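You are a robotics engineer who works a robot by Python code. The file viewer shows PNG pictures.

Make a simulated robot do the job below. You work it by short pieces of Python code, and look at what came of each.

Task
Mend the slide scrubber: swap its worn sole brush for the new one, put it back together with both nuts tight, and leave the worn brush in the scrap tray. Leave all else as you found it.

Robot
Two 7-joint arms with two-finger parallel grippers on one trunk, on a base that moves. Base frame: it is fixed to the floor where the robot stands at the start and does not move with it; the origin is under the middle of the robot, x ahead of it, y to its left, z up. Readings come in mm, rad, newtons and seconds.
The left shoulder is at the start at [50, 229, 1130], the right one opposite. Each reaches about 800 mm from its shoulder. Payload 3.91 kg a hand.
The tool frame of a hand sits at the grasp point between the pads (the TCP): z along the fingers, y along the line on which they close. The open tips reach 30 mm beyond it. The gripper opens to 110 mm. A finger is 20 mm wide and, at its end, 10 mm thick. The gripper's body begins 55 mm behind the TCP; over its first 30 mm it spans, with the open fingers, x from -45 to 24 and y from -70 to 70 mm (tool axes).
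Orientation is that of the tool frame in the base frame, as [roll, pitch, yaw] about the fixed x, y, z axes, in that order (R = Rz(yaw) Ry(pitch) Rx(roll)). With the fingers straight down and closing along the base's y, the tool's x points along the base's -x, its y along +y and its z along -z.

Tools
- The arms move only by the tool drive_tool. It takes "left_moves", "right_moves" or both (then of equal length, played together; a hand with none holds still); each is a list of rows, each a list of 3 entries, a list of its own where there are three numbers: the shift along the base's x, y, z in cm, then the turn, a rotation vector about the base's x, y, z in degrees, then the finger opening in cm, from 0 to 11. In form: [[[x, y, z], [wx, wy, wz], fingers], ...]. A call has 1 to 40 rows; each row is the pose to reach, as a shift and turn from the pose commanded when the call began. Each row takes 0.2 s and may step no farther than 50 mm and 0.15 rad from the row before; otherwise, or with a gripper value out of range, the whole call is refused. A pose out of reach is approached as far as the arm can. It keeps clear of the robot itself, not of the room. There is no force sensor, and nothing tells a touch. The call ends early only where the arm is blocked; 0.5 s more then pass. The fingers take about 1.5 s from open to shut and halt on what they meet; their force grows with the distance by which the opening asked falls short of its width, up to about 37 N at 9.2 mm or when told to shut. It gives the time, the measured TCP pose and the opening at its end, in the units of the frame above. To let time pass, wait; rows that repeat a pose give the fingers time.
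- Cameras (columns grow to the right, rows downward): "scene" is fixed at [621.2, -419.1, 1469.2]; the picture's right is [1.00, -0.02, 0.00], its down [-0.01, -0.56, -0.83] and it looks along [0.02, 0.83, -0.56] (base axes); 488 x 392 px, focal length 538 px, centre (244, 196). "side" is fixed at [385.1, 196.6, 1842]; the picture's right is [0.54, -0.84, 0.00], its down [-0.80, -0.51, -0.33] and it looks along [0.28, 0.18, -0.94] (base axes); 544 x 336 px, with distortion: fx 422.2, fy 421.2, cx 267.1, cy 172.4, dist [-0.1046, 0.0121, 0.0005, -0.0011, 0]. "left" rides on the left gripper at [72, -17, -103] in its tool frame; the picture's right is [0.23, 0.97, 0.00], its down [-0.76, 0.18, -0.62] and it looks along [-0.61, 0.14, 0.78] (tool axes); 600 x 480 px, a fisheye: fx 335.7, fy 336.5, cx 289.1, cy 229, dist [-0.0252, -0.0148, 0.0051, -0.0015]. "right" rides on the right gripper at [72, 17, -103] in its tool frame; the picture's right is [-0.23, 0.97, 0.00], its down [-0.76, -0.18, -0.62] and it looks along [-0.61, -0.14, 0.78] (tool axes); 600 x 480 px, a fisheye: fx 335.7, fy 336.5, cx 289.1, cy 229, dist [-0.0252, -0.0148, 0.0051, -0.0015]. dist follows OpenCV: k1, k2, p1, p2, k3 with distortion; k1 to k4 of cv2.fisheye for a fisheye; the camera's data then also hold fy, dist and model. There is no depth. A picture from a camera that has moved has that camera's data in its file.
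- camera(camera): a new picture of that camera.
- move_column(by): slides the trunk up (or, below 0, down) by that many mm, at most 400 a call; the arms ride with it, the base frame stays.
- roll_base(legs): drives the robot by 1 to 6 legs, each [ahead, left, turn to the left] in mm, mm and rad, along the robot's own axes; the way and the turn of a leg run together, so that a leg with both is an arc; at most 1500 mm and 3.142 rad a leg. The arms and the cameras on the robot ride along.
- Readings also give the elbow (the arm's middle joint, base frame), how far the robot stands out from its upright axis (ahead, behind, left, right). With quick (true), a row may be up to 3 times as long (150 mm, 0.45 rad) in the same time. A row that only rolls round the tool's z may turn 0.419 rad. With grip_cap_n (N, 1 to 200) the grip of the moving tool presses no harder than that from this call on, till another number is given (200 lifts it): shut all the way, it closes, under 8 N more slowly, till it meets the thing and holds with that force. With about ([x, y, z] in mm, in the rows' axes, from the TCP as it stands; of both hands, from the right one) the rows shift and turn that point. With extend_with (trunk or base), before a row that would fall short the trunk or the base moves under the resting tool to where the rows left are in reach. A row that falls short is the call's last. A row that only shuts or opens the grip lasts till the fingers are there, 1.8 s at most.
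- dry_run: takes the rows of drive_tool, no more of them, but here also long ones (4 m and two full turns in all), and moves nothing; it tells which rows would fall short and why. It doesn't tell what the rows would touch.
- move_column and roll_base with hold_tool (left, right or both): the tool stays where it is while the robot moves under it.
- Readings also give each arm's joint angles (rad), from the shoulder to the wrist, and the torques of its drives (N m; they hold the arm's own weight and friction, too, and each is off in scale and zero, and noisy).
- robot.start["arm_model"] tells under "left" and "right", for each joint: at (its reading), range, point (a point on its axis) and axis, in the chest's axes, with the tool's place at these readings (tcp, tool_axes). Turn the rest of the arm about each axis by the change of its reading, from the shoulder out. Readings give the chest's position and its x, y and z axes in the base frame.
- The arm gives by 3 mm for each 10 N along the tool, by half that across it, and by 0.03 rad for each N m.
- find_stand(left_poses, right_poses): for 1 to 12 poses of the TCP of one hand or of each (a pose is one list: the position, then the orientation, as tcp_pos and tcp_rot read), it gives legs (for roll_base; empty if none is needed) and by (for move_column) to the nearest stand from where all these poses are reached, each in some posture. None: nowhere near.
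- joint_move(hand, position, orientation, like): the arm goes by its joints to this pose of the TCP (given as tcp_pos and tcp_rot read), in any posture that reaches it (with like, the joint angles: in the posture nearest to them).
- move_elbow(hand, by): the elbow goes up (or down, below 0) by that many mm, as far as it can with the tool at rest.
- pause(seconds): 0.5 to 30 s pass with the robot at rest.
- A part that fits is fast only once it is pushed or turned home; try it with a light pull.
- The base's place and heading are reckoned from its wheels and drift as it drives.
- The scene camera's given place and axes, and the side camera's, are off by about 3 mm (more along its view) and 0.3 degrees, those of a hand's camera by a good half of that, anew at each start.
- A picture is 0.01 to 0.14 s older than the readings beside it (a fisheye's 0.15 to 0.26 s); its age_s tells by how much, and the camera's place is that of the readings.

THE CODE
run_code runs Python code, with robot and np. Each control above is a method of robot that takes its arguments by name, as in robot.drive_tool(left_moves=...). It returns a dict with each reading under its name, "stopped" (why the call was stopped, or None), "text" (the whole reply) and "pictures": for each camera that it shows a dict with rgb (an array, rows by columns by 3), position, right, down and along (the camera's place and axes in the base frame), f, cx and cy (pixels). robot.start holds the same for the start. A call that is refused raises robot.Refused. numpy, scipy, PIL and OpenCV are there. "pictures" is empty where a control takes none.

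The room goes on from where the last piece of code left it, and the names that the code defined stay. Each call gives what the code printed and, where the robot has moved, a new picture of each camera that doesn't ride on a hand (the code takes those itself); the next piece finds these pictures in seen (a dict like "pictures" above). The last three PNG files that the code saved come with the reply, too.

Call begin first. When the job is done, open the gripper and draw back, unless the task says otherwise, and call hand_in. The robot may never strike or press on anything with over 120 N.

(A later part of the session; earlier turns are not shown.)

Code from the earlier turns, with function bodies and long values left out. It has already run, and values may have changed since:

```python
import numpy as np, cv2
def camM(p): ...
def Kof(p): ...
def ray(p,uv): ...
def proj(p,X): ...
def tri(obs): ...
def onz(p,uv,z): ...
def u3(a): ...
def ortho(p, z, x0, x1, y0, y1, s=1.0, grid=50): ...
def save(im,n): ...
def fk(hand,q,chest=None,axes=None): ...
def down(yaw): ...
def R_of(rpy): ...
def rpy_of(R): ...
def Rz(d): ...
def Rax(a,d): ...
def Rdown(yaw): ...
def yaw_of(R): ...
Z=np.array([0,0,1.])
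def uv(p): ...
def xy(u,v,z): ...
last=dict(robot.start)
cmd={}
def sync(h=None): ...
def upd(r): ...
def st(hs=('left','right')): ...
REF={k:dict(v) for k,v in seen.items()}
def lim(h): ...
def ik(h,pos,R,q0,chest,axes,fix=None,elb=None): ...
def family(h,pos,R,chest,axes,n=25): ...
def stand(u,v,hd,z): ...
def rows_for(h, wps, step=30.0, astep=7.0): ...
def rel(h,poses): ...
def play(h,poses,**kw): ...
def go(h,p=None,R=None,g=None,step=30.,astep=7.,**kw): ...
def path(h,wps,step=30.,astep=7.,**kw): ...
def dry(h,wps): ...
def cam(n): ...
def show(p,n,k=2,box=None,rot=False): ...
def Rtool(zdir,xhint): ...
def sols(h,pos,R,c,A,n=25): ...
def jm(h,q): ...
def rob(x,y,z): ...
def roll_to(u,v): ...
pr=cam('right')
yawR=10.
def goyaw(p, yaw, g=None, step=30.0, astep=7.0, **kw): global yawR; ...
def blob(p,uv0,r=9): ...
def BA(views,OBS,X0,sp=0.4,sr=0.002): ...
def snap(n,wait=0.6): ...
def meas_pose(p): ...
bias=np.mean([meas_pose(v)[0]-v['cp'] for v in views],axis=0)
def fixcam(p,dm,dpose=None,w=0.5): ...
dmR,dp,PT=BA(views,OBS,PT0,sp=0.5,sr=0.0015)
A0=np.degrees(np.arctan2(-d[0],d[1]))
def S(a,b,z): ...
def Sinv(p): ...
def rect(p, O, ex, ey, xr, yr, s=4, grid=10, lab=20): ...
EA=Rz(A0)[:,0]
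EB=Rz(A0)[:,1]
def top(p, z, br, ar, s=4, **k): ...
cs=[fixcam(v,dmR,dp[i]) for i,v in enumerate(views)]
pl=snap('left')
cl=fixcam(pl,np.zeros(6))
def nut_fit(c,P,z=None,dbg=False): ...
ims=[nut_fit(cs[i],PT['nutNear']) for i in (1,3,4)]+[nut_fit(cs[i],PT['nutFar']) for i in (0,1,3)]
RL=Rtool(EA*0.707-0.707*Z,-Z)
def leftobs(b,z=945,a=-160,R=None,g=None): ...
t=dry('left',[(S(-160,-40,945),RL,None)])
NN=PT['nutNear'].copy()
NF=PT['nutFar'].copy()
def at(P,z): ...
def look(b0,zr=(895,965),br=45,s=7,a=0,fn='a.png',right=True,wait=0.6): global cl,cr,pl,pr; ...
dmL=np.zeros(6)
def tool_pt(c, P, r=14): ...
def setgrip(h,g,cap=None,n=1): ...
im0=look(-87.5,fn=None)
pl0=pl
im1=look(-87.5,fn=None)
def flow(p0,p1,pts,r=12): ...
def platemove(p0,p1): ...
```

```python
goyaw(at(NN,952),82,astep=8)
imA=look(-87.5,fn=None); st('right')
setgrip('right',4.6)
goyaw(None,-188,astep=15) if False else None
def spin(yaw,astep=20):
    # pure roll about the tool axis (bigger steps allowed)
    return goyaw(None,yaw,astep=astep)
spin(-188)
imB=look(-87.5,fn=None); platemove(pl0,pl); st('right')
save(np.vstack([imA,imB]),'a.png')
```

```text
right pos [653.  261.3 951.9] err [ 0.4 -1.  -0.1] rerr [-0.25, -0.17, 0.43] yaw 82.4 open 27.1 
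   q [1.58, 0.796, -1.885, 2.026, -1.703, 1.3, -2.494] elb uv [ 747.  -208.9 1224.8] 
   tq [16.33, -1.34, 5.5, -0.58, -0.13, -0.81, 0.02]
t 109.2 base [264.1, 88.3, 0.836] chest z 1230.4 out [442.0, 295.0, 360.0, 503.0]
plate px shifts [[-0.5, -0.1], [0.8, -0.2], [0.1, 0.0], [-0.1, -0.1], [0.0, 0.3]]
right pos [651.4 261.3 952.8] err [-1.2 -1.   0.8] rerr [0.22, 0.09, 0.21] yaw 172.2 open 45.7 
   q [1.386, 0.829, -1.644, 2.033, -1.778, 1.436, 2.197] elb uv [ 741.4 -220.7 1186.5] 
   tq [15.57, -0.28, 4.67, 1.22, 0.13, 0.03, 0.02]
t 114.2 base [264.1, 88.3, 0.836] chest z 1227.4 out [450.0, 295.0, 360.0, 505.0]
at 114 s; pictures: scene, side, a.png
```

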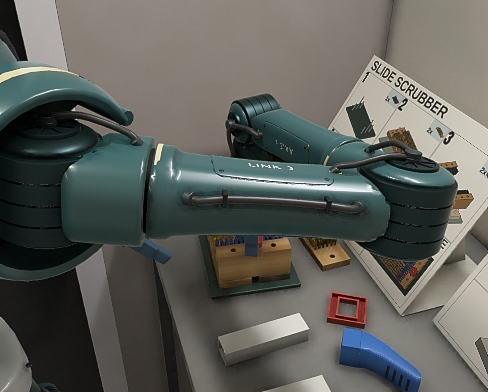

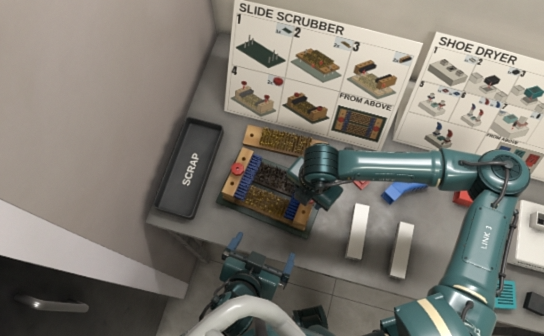

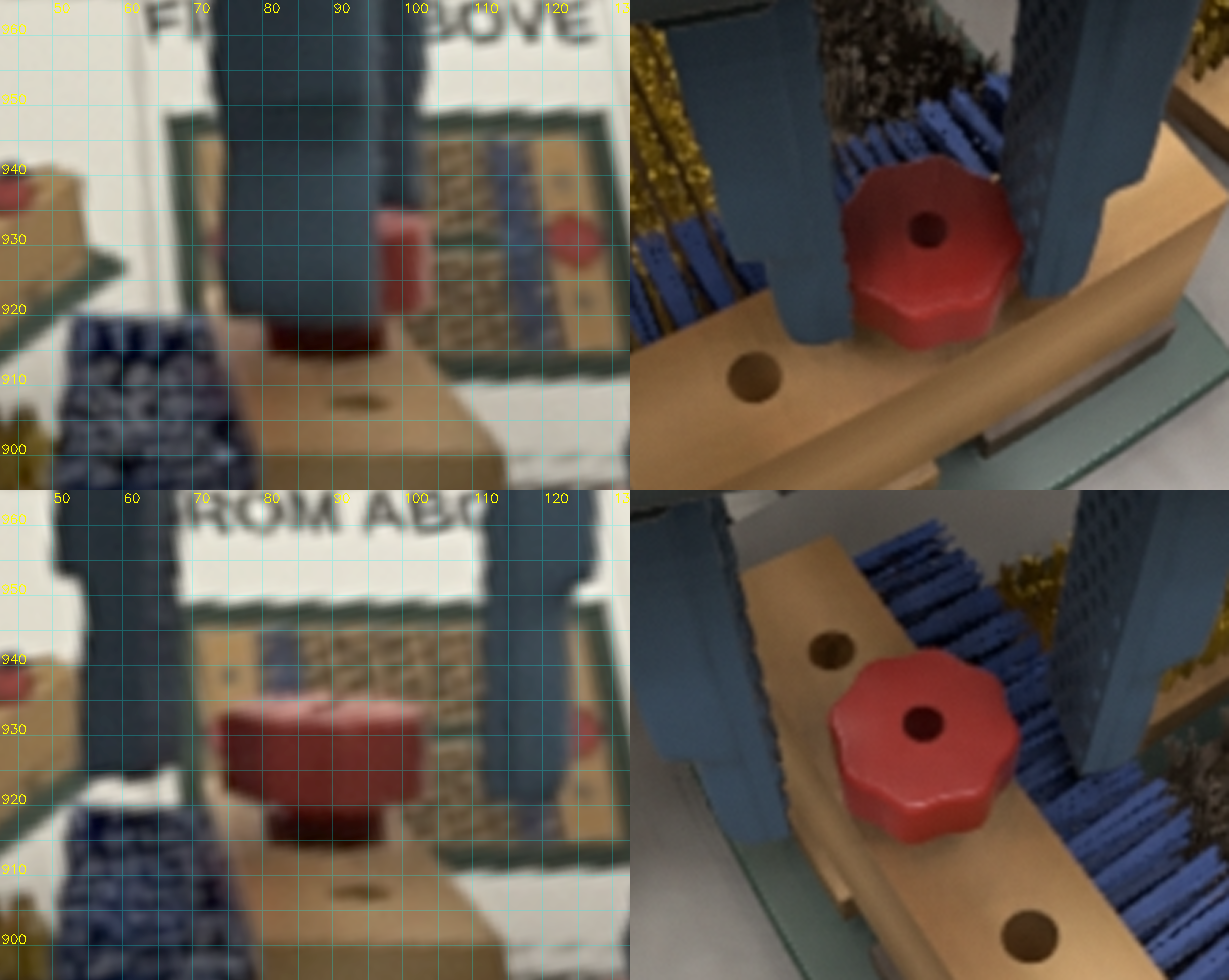

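```python
cl0=fixcam(pl0,dmL)
def nut_top(p,b0,cref=None,pref=None,a0=0):
    # height of the nut's top and lower edge in the left camera, with the camera's small drift taken out
    cref=cl0 if cref is None else cref; pref=pl0 if pref is None else pref
    P=[S(-74,b0*1.3,848),S(-58,b0*0.4,880),S(-33,b0,916)]
    sh=np.median(flow(pref,p,proj(cref,np.array(P))),axis=0)
    c=dict(cref); c['rgb']=p['rgb']; c['cx']=cref['cx']+sh[0]; c['cy']=cref['cy']+sh[1]
    im=rect(c,S(a0,0,0),-EB,Z,(-b0-5,-b0+5),(905,965),10,grid=0).astype(float).mean(1)
    red=(im[:,0]-im[:,1])/(im[:,0]+im[:,1]+8); zz=965-np.arange(len(red))/10
    m=np.where(red>0.3)[0]
    return (round(zz[m[0]],1),round(zz[m[-1]],1)) if len(m) else None
print(nut_top(pl0,-87.5),nut_top(pl,-87.5))
def pulltest(P,dz=2.5):
    p0=snap('right',0.5); z=cmd['right'][0][2]
    goyaw(at(P,z+dz),yawR); p1=snap('right',0.6)
    c=fixcam(p0,dmR); b=Sinv(P)[1]
    f=flow(p0,p1,proj(c,np.array([S(-33,b,916),S(33,b,916),S(0,b*0.68,913)])),r=10)
    return np.linalg.norm(f,axis=1),p0,p1
turns={'near':270,'far':0}
def unscrew_stroke(P,name,z,y0=-188,y1=82):
    goyaw(at(P,z),y0); setgrip('right',0)
    o=last['right_opening']
    if not spin(y1,astep=15): return None
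    turns[name]+=y1-y0
    f,p0,p1=pulltest(P,3.0)
    print(name,turns[name],'open',o,last['right_opening'],'pull flow',f,'tcp z',last['right_tcp_pos'][2],'cmd',cmd['right'][0][2].round(1))
    return f
zN=951.2
for k in range(3):
    f=unscrew_stroke(NN,'near',zN+0.3)
    if f is None or np.median(f)>2.5: print('FREE?'); break
    zN+=0.75
    goyaw(at(NN,zN),82); setgrip('right',4.6); spin(-188)
    pl=snap('left'); print('  nut',nut_top(pl,-87.5))
look(-87.5); platemove(pl0,pl)
```

```text
(np.float64(931.3), np.float64(914.0)) (np.float64(931.9), np.float64(914.6))
near 540 open 27.0 27.0 pull flow [0.1 0.2 0.4] tcp z 952.4 cmd 954.5
  nut (np.float64(932.7), np.float64(914.7))
near 810 open 26.7 26.7 pull flow [0.2 0.3 0.3] tcp z 953.0 cmd 955.2
  nut (np.float64(933.3), np.float64(915.6))
near 1080 open 26.5 26.5 pull flow [0.2 0.2 0.1] tcp z 953.8 cmd 956.0
  nut (np.float64(934.0), np.float64(916.5))
plate px shifts [[-0.2, -0.0], [0.4, -0.2], [0.0, -0.0], [-0.0, 0.0], [0.0, 0.1]]
at 153 s; pictures: scene, side, a.png
```

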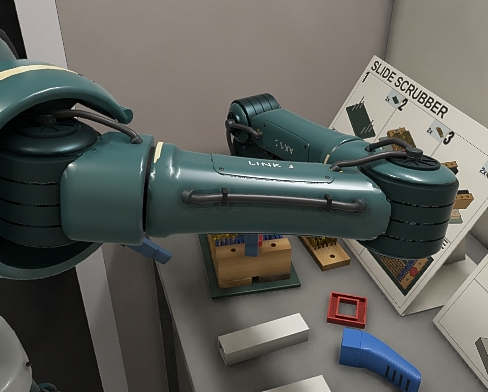

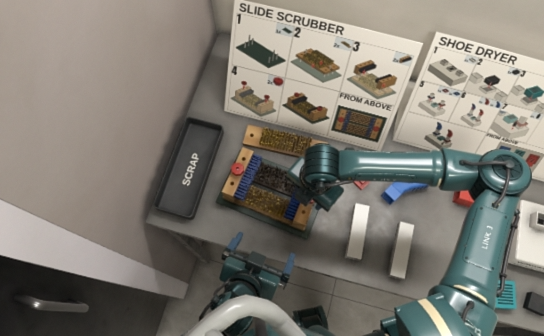

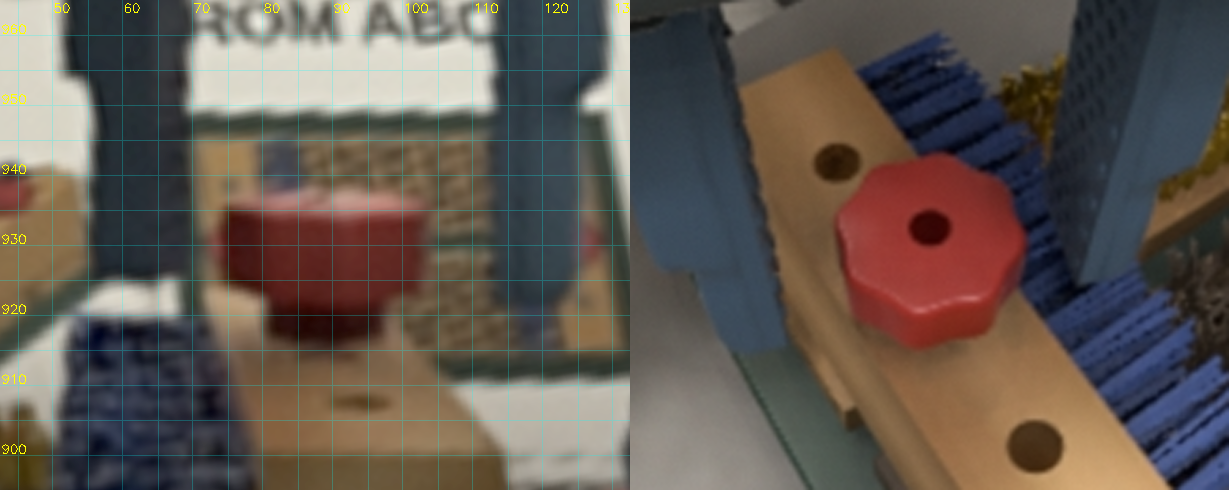

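```python
free=False
for k in range(6):
    f=unscrew_stroke(NN,'near',zN+0.3)
    if f is None or np.median(f)>2.0: print('FREE?'); free=True; break
    zN+=0.72
    goyaw(at(NN,zN),82); setgrip('right',4.6); spin(-188)
    pl=snap('left'); print('  nut',nut_top(pl,-87.5))
look(-87.5); platemove(pl0,pl)
```

```text
near 1350 open 26.9 26.9 pull flow [0.  0.1 0.2] tcp z 954.7 cmd 956.8
  nut (np.float64(935.2), np.float64(917.2))
near 1620 open 26.6 26.6 pull flow [1.8 0.9 1.4] tcp z 956.6 cmd 957.5
  nut (np.float64(935.5), np.float64(917.6))
near 1890 open 26.8 26.8 pull flow [2.4 0.5 1.1] tcp z 957.9 cmd 958.2
  nut (np.float64(935.4), np.float64(917.5))
near 2160 open 27.0 27.0 pull flow [1.1 0.9 1.2] tcp z 960.3 cmd 958.9
  nut (np.float64(935.6), np.float64(917.6))
near 2430 open 26.7 26.7 pull flow [3.  0.2 1.7] tcp z 960.8 cmd 959.6
  nut (np.float64(935.6), np.float64(917.5))
near 2700 open 26.7 26.7 pull flow [1.2 0.5 1.7] tcp z 959.7 cmd 960.4
  nut (np.float64(935.5), np.float64(917.6))
plate px shifts [[-0.1, -0.1], [0.2, -0.1], [-0.0, 0.1], [-0.0, -0.1], [-0.0, 0.1]]
at 233 s; pictures: scene, side, a.png
```

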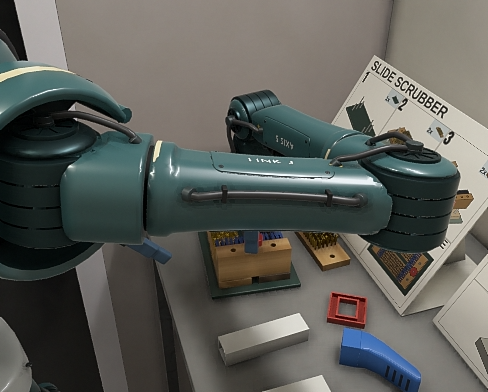

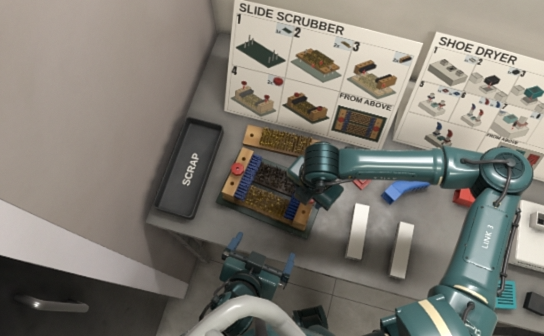

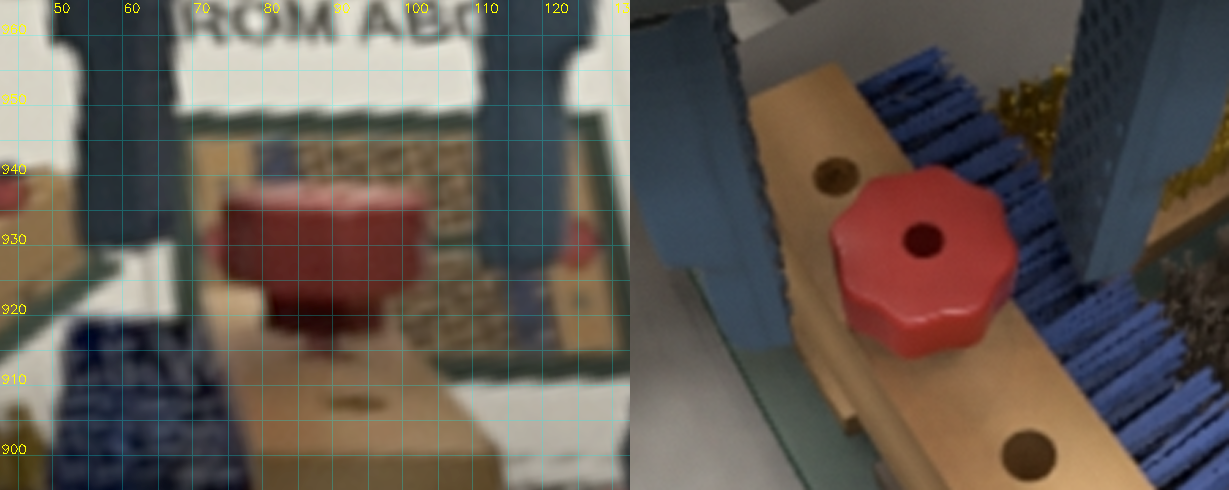

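```python
goyaw(at(NN,954.7),-188); setgrip('right',0)
imA=look(-87.5,fn=None); nutgrip=dict(cr)
goyaw(at(NN,966),-188,step=3); goyaw(at(NN,980),-188,step=5)
imB=look(-87.5,fn=None); platemove(pl0,pl); st('right')
save(np.vstack([imA,imB]),'a.png')
```

```text
plate px shifts [[0.2, 0.0], [0.1, -0.3], [-0.0, -0.1], [0.0, -0.1], [-0.1, -0.1]]
right pos [650.9 262.5 978.5] err [-1.7  0.2 -1.5] rerr [0.33, 0.01, -0.08] yaw 171.9 open 26.7 
   q [1.457, 0.838, -1.642, 2.054, -1.71, 1.464, 2.204] elb uv [ 742.3 -225.6 1199.9] 
   tq [15.04, -0.09, 4.83, 0.83, 0.07, 0.01, 0.03]
t 237.3 base [264.1, 88.3, 0.836] chest z 1228.8 out [450.0, 295.0, 360.0, 506.0]
at 237 s; pictures: scene, side, a.png
```

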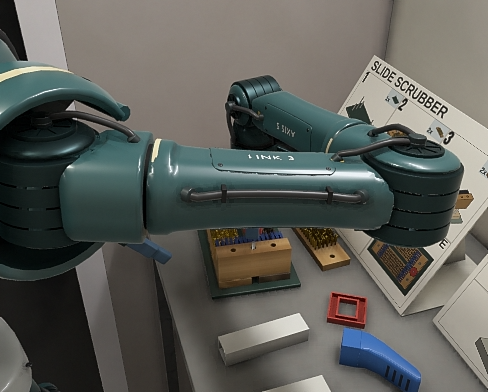

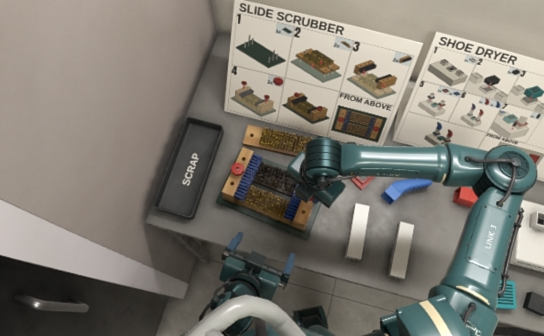

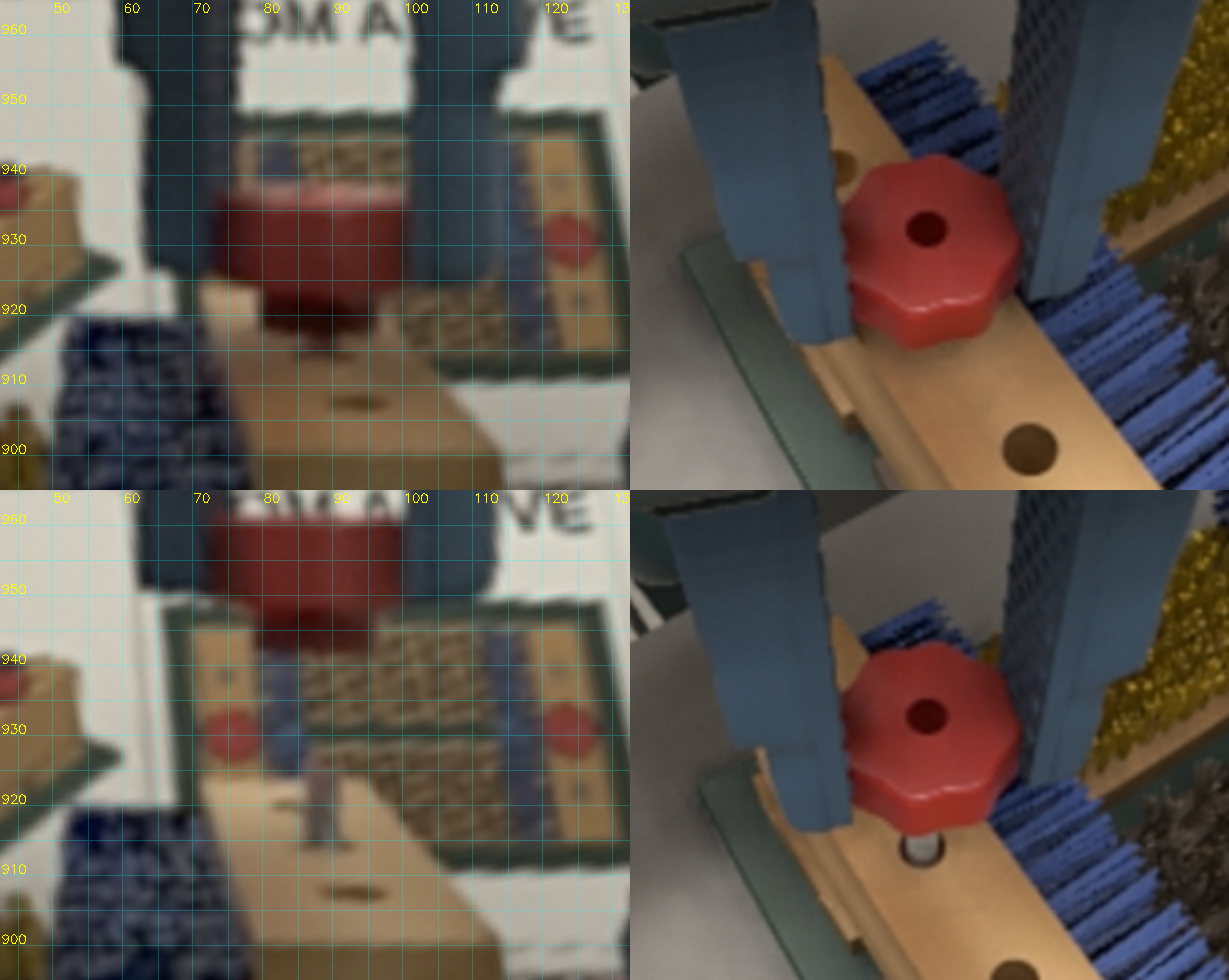

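```python
savedNear=dict(pl=pl,pr=pr)
PN1=S(15,-157,0); YP=-80.
goyaw(at(PN1,985),YP); goyaw(at(PN1,900),YP,step=20); goyaw(at(PN1,882),YP,step=6)
im=look(-157,zr=(830,900),a=15); st('right')
```

```text
right pos [679.5 195.7 881.9] err [-0.2 -0.8 -0.1] rerr [0.08, 0.22, -0.13] yaw -80.1 open 26.7 
   q [1.326, 1.009, -1.84, 2.059, -1.923, 1.222, 0.227] elb uv [ 723.5 -277.4 1181.1] 
   tq [13.44, 0.46, 4.12, 2.35, 0.13, 0.01, 0.02]
t 243.8 base [264.1, 88.3, 0.836] chest z 1231.5 out [445.0, 295.0, 360.0, 547.0]
at 244 s; pictures: scene, side, a.png
```

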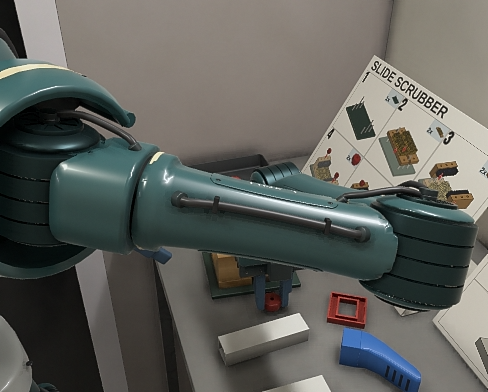

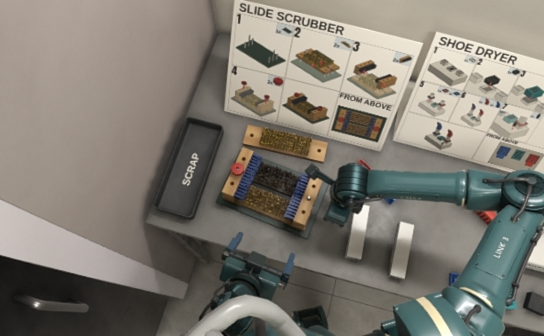

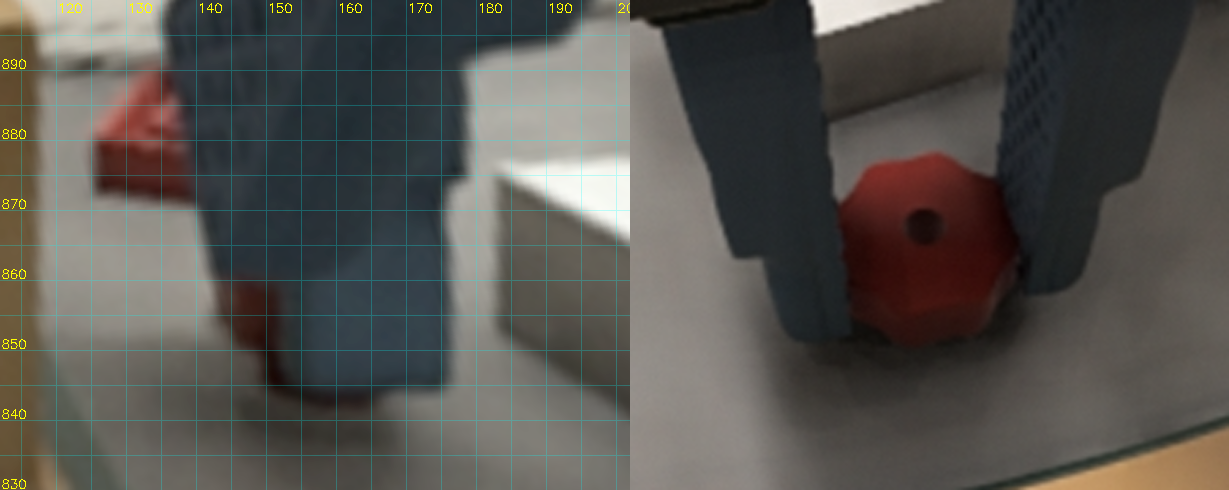

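```python
def lvl(p): 
    a,R=meas_pose(p); return a-bias
def descend(P,zs,box=None):
    # steps down; prints the picture's shift and the measured height after each step
    p0=snap('right',0.5); c=fixcam(p0,dmR)
    g=cv2.cvtColor(p0['rgb'],cv2.COLOR_RGB2GRAY); m=np.zeros_like(g); 
    if box is None: m[5:110,60:540]=255
    else: m[box[1]:box[3],box[0]:box[2]]=255
    pts=cv2.goodFeaturesToTrack(g,25,0.03,8,mask=m).reshape(-1,2); prev=p0
    for z in zs:
        go('right',at(P,z),step=4); p=snap('right',0.5)
        f=flow(prev,p,pts,r=8); pts=pts+f; prev=p
        print('z cmd %.1f  meas %.1f  flow %.2f'%(z,lvl(p)[2],np.median(np.linalg.norm(f,axis=1))),'tq',last['right_joint torques'][:4])
descend(PN1,[880,878,876,874.5])
```

```text
z cmd 880.0  meas 881.4  flow 1.78 tq [13.26, 0.81, 4.3, 2.25]
z cmd 878.0  meas 878.5  flow 4.41 tq [13.81, 0.71, 4.03, 2.34]
z cmd 876.0  meas 877.3  flow 6.53 tq [12.62, 0.5, 3.19, 2.23]
z cmd 874.5  meas 877.2  flow 1.09 tq [10.98, -0.03, 2.88, 2.5]
at 248 s; pictures: scene, side
```

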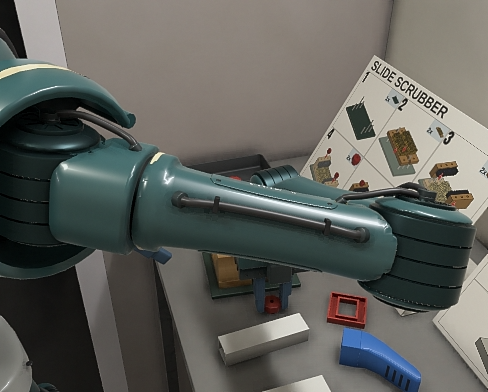

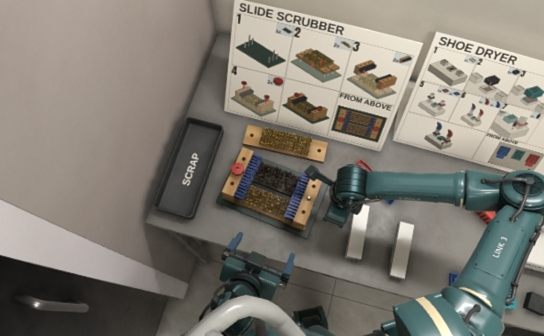

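```python
goyaw(at(PN1,876.8),YP); setgrip('right',4.6); pn1=snap('right')
goyaw(at(PN1,900),YP,step=10); goyaw(at(PN1,1000),YP)
goyaw(at(NF,1000),-188)
leftobs(25)
goyaw(at(NF,970),-188); goyaw(at(NF,950.5),-188,step=8)
im0=look(87.5,fn=None); pl0=pl; cl0=fixcam(pl0,dmL); print(tool_pt(cr,NF)); print(nut_top(pl0,87.5))
show(pn1,'n1.png',2,box=(150,30,450,250),rot=True)
save(im0,'a.png'); st('right')
```

```text
left elbow [187.4 349.4 946.6] [0.145, 0.407, -0.89, 2.368, 0.094, -1.377, 0.41]
(array([622.2, 434.8, 935. ]), array([  1.1,   0.3, -16.2]))
(np.float64(930.7), np.float64(913.8))
right pos [619.4 434.  952.7] err [-2.3 -0.5  2.2] rerr [-0.05, -0.11, -0.31] yaw 171.7 open 45.7 
   q [1.445, 0.262, -1.676, 1.375, -1.663, 1.415, 2.107] elb uv [ 728.   -47.9 1190.3] 
   tq [20.33, -0.44, 4.97, 0.61, 0.13, 0.08, 0.01]
t 259.5 base [264.1, 88.3, 0.836] chest z 1229.7 out [557.0, 295.0, 406.0, 353.0]
at 259 s; pictures: scene, side, n1.png, a.png
```

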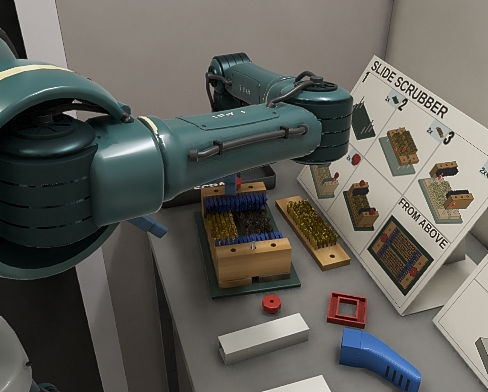

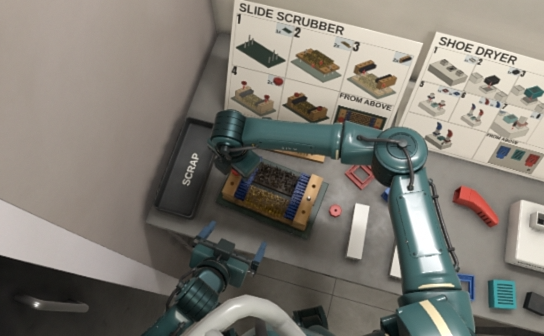

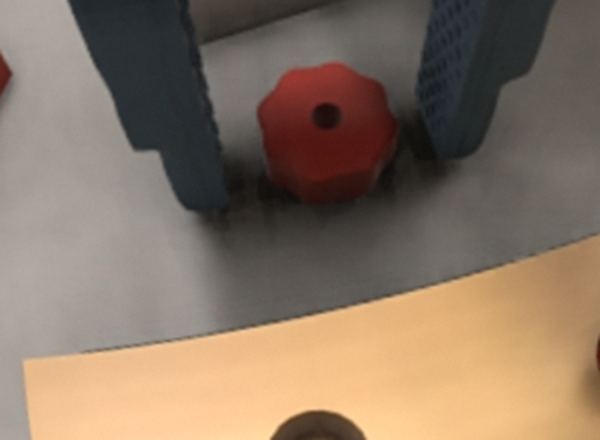

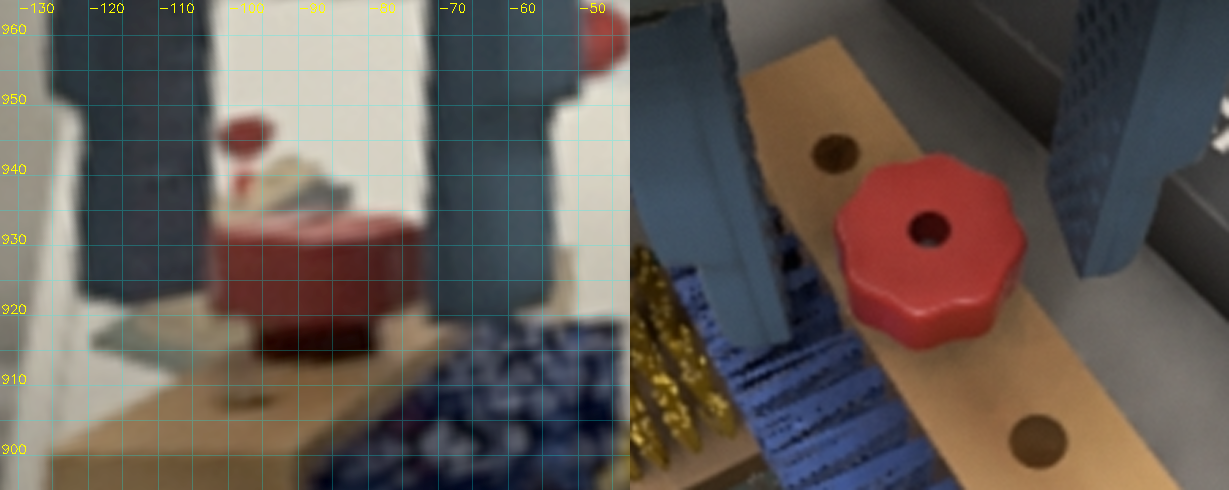

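```python
upd(robot.move_elbow(hand='left',by=-25)); print(uv(last['left_elbow']))
pl0=snap('left'); cl0=fixcam(pl0,dmL); print(nut_top(pl0,87.5))
setgrip('right',0,n=2); goyaw(None,-178,astep=2)
look(87.5); platemove(pl0,pl); st('right')
```

```text
[167.7 279.9 927.5]
(np.float64(930.8), np.float64(913.8))
plate px shifts [[-0.3, -0.0], [0.5, -0.0], [0.1, 0.3], [-0.0, 0.5], [0.3, -0.0]]
right pos [619.4 434.1 952.7] err [-2.3 -0.4  2.2] rerr [0.15, -0.05, -0.05] yaw -178.1 open 27.2 
   q [1.447, 0.264, -1.679, 1.375, -1.662, 1.41, 1.93] elb uv [ 728.   -47.9 1190.3] 
   tq [19.19, 0.3, 3.93, -0.44, -0.54, 0.15, -0.03]
t 263.9 base [264.1, 88.3, 0.836] chest z 1230.0 out [556.0, 295.0, 356.0, 354.0]
at 264 s; pictures: scene, side, a.png
```

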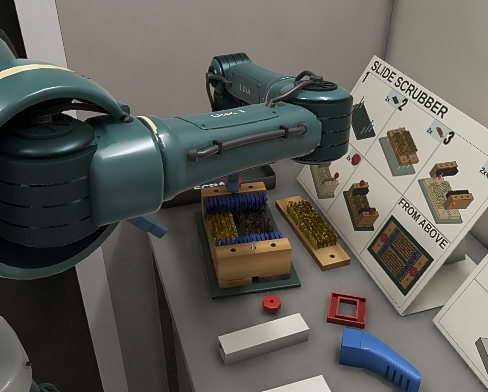

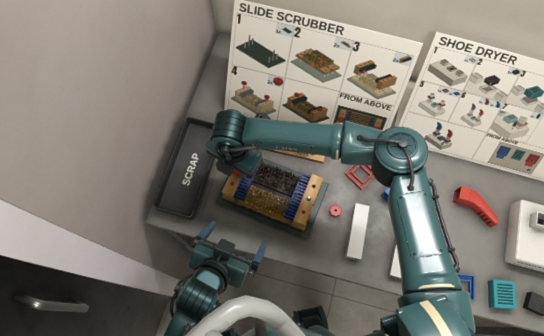

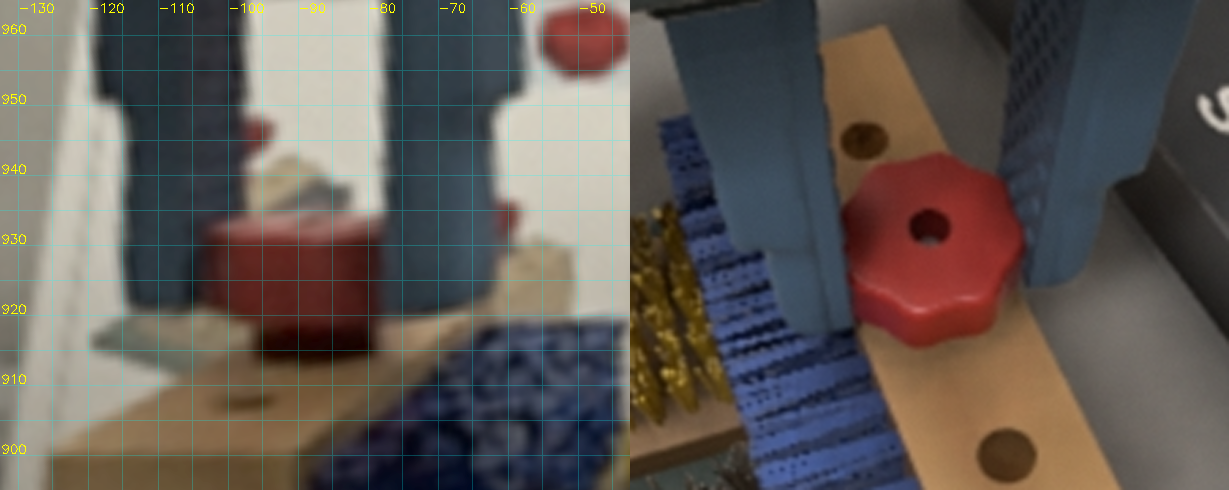

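```python
spin(82,astep=15); turns['far']=270; zF=950.5
for k in range(6):
    zF=min(zF+0.72,954.7)
    setgrip('right',4.6); goyaw(at(NF,zF),82); spin(-188)
    pl=snap('left'); print(turns['far'],'  nut',nut_top(pl,87.5))
    if k==5: break
    setgrip('right',0)
    if not spin(82,astep=15): break
    turns['far']+=270
look(87.5); platemove(pl0,pl); st('right')
```

```text
270   nut (np.float64(931.4), np.float64(914.4))
540   nut (np.float64(932.3), np.float64(914.8))
810   nut (np.float64(933.3), np.float64(915.1))
1080   nut (np.float64(933.8), np.float64(917.1))
1350   nut (np.float64(934.6), np.float64(916.7))
1620   nut (np.float64(935.1), np.float64(917.2))
plate px shifts [[-1.1, -0.1], [1.0, -0.0], [-0.1, 0.5], [-0.3, 0.7], [0.2, 0.2]]
right pos [620.  434.9 956.5] err [-1.7  0.4  1.8] rerr [0.23, 0.14, 0.32] yaw 172.3 open 45.6 
   q [1.459, 0.271, -1.681, 1.384, -1.651, 1.408, 2.098] elb uv [ 729.8  -50.1 1196. ] 
   tq [20.36, -0.79, 4.91, 0.28, 0.08, 0.01, 0.04]
t 328.0 base [264.1, 88.3, 0.836] chest z 1229.3 out [557.0, 295.0, 353.0, 356.0]
at 328 s; pictures: scene, side, a.png
```

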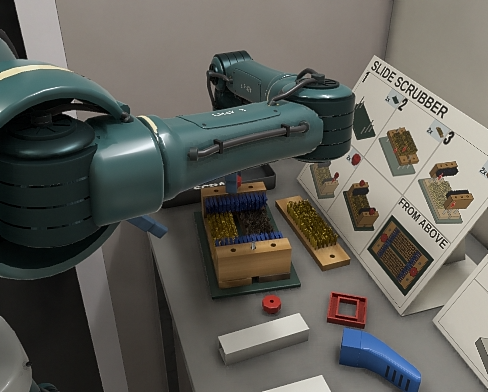

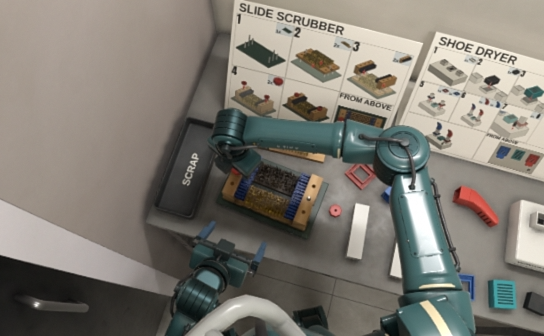

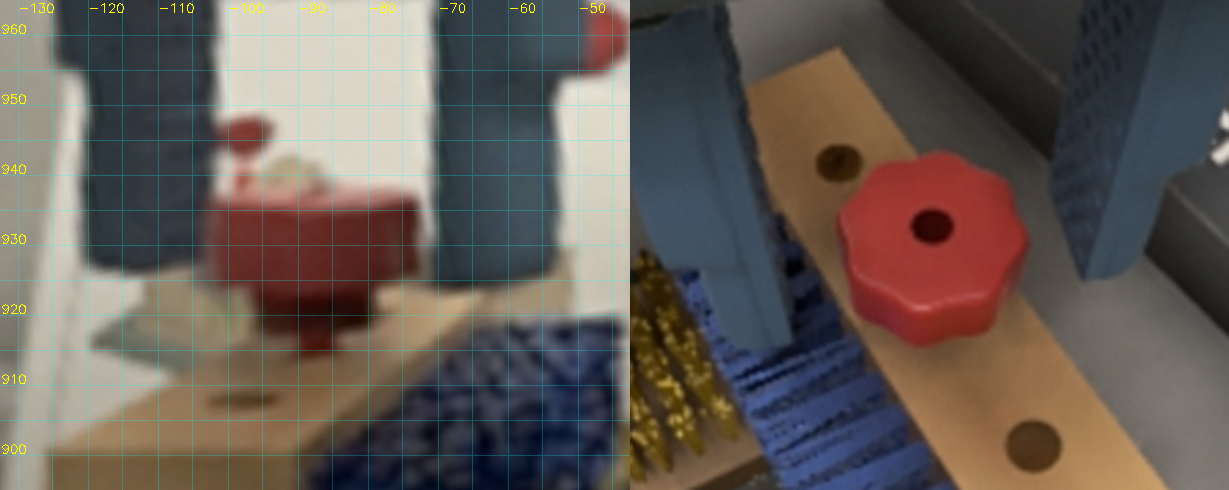

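```python
setgrip('right',0); spin(-170,astep=9); spin(10,astep=15)
goyaw(at(NF,958),10,step=2); p=snap('right'); print(lvl(p)); pl=snap('left',0); r=nut_top(pl,87.5); print(r)
if r[0]>936.5:
    goyaw(at(NF,966),10,step=3); goyaw(at(NF,980),10,step=5)
look(87.5); platemove(pl0,pl); st('right')
```

```text
[621.7 435.2 957.4]
(np.float64(938.8), np.float64(921.3))
plate px shifts [[-0.5, 0.2], [0.5, 0.1], [-0.0, 0.2], [-0.2, 0.6], [0.1, 0.2]]
right pos [620.9 434.1 978.8] err [-0.8 -0.4 -1.2] rerr [-0.1, 0.04, 0.12] yaw 10.1 open 26.7 
   q [1.534, 0.271, -1.705, 1.398, -1.581, 1.424, -1.349] elb uv [ 732.5  -51.5 1216.3] 
   tq [20.33, -0.76, 5.12, -0.2, 0.15, -0.04, 0.01]
t 336.7 base [264.1, 88.3, 0.836] chest z 1228.1 out [551.0, 295.0, 353.0, 356.0]
at 337 s; pictures: scene, side, a.png
```

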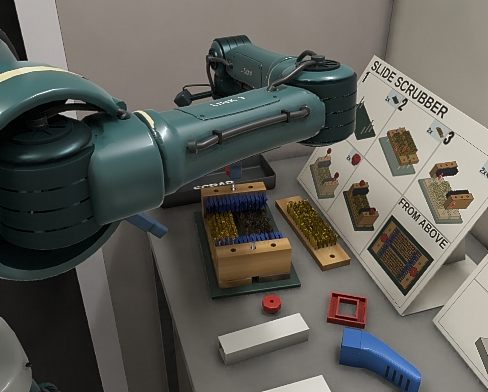

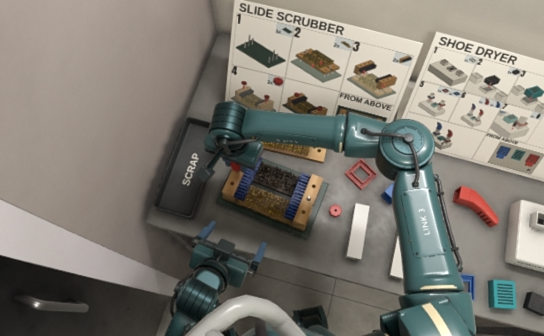

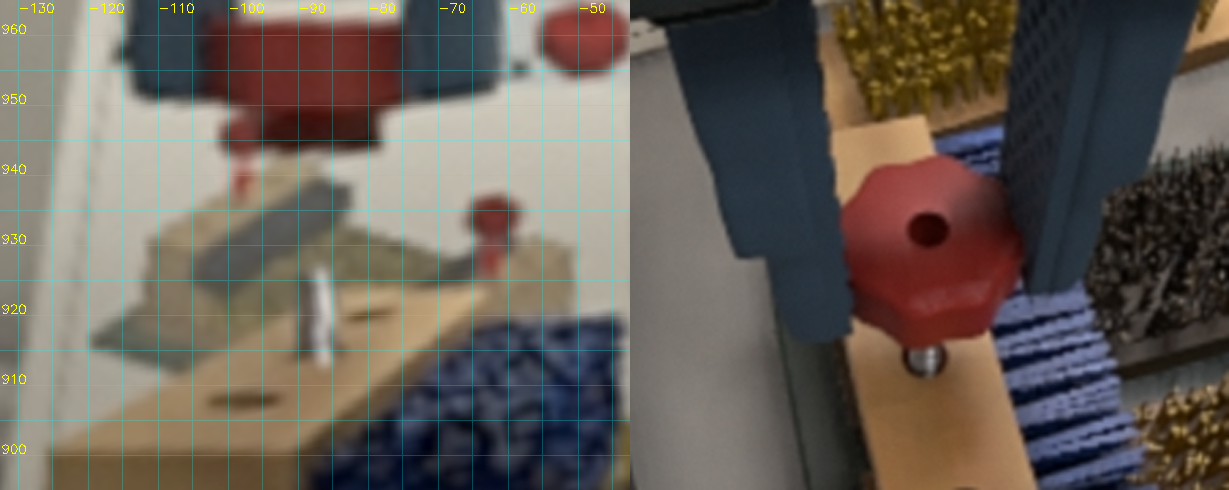

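```python
savedFar=dict(pl=pl,pr=pr)
PN2=S(-50,-163,0)
goyaw(at(NF,1000),10); goyaw(at(PN2,1000),YP); goyaw(at(PN2,895),YP,step=20); goyaw(at(PN2,880),YP,step=6); goyaw(at(PN2,876.8),YP,step=2)
print(lvl(snap('right'))-cmd['right'][0])
setgrip('right',4.6); pn2=snap('right')
goyaw(at(PN2,900),YP,step=10); goyaw(at(PN2,1010),YP)
# overview of the parking area
goyaw(xy(760,-200,1060),16); ov=snap('right'); co=fixcam(ov,dmR)
save(top(co,843,(90,480),(-140,220),3,grid=20,lab=40),'a.png'); st('right')
```

```text
[-0.9 -0.7 -0.6]
right pos [ 784.2   17.5 1060.2] err [-1.5  0.3  0.2] rerr [0.0, 0.12, -0.04] yaw 16.0 open 45.6 
   q [1.719, 1.745, -1.621, 2.162, -1.536, 1.663, -2.162] elb uv [ 576.  -436.8 1221.6] 
   tq [5.2, -2.18, 4.67, -0.08, 0.14, 0.01, 0.06]
t 351.6 base [264.1, 88.3, 0.836] chest z 1227.4 out [395.0, 295.0, 353.0, 596.0]
at 352 s; pictures: scene, side, a.png
```

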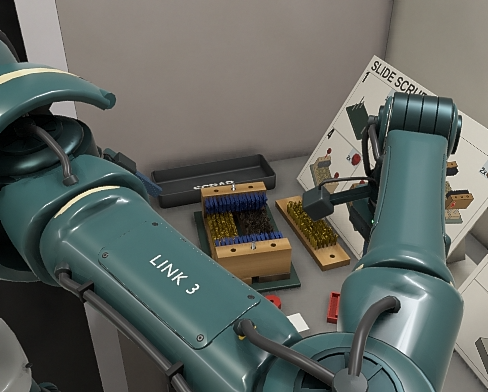

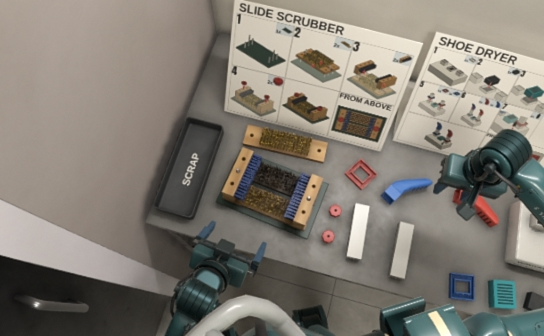

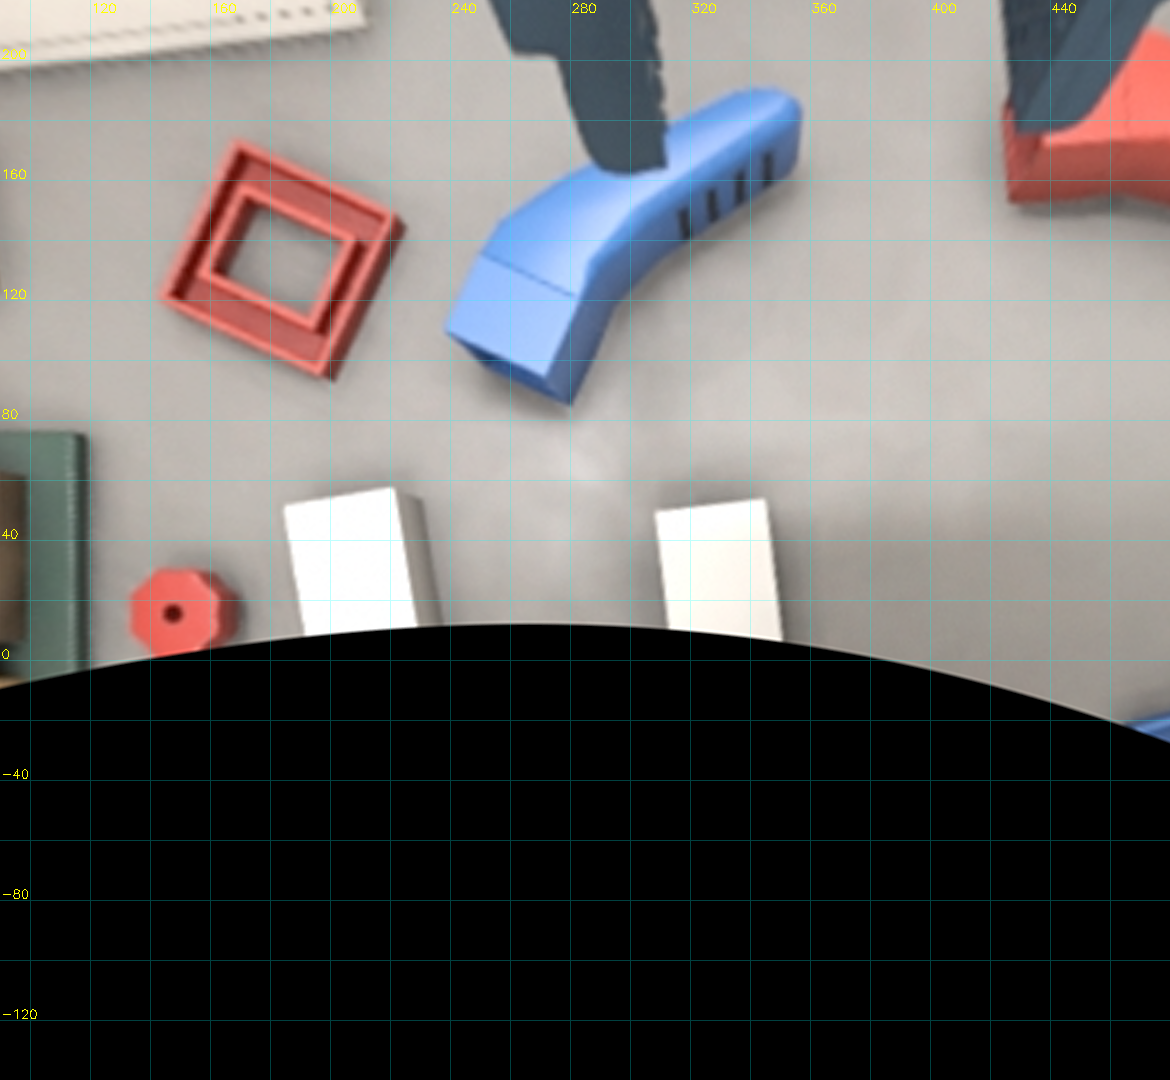

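```python
sref=dict(REF['side']); sref['position']=sref['position']+np.array([-0.3,4.5,0])
save(top(sref,850,(-290,640),(-190,230),1.6,grid=20,lab=40),'a.png')
```

```text
at 352 s; pictures: a.png
```

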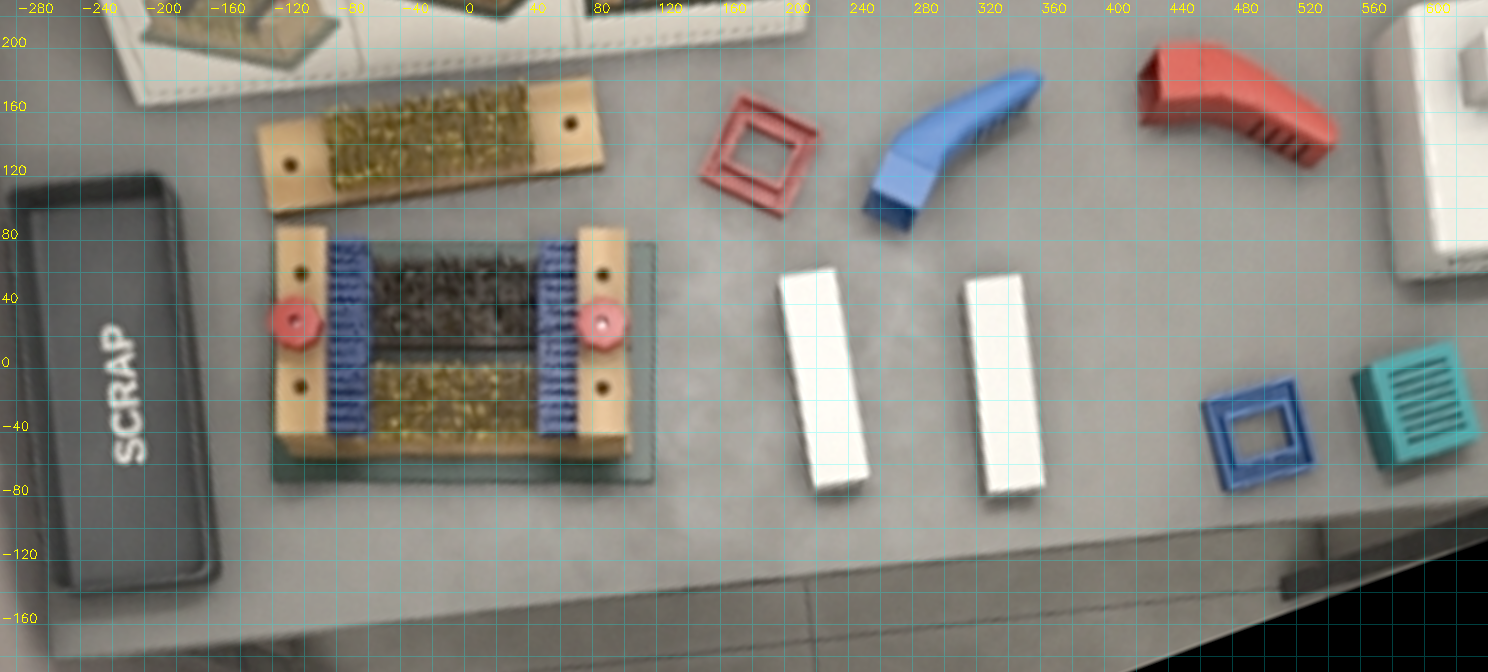

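```python
leftobs(-40)
GN=S(0,-75.1,0); GF=S(0,75.1,0)
goyaw(at(GN,1060),A0,g=6.8); goyaw(at(GN,975),A0); goyaw(at(GN,926),A0,step=10)
def look2(b0,zr=(840,990),br=70,s=4,a=0,fn='a.png',wait=0.6):
    global pl,cl,pr,cr
    pl=snap('left',wait); cl=fixcam(pl,dmL)
    im=rect(cl,S(a,0,0),-EB,Z,(-b0-br,-b0+br),zr,s,grid=10,lab=20)
    pr=snap('right',0); cr=fixcam(pr,dmR); h=im.shape[0]
    w=pr['rgb'][:290,110:490][::-1,::-1]; w=cv2.resize(w,(w.shape[1]*h//290,h),interpolation=cv2.INTER_CUBIC)
    im=np.hstack([im,w])
    if fn: save(im,fn)
    return im
im0=look2(-75,fn=None); pl0=pl
setgrip('right',4.8,cap=8,n=3); st('right')
im1=look2(-75,fn=None); platemove(pl0,pl)
save(np.vstack([im0,im1]),'a.png')
```

```text
left elbow [202.3 303.7 929.5] [0.105, 0.248, -1.072, 2.34, -0.138, -1.461, 0.463]
right pos [649.9 274.7 925.3] err [-0.5  0.2 -0.7] rerr [-0.12, -0.2, 0.09] yaw 10.3 open 50.7 
   q [1.463, 0.752, -1.831, 1.957, -1.778, 1.3, -1.241] elb uv [ 746.6 -198.3 1204.1] 
   tq [16.56, -0.82, 5.21, 0.81, -0.01, -0.54, 0.03]
t 361.1 base [264.1, 88.3, 0.836] chest z 1232.0 out [452.0, 295.0, 362.0, 492.0]
plate px shifts [[0.6, 0.0], [-0.1, -0.0], [0.1, -0.2], [10.6, 1.5], [0.9, 0.0]]
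at 362 s; pictures: scene, side, a.png
```

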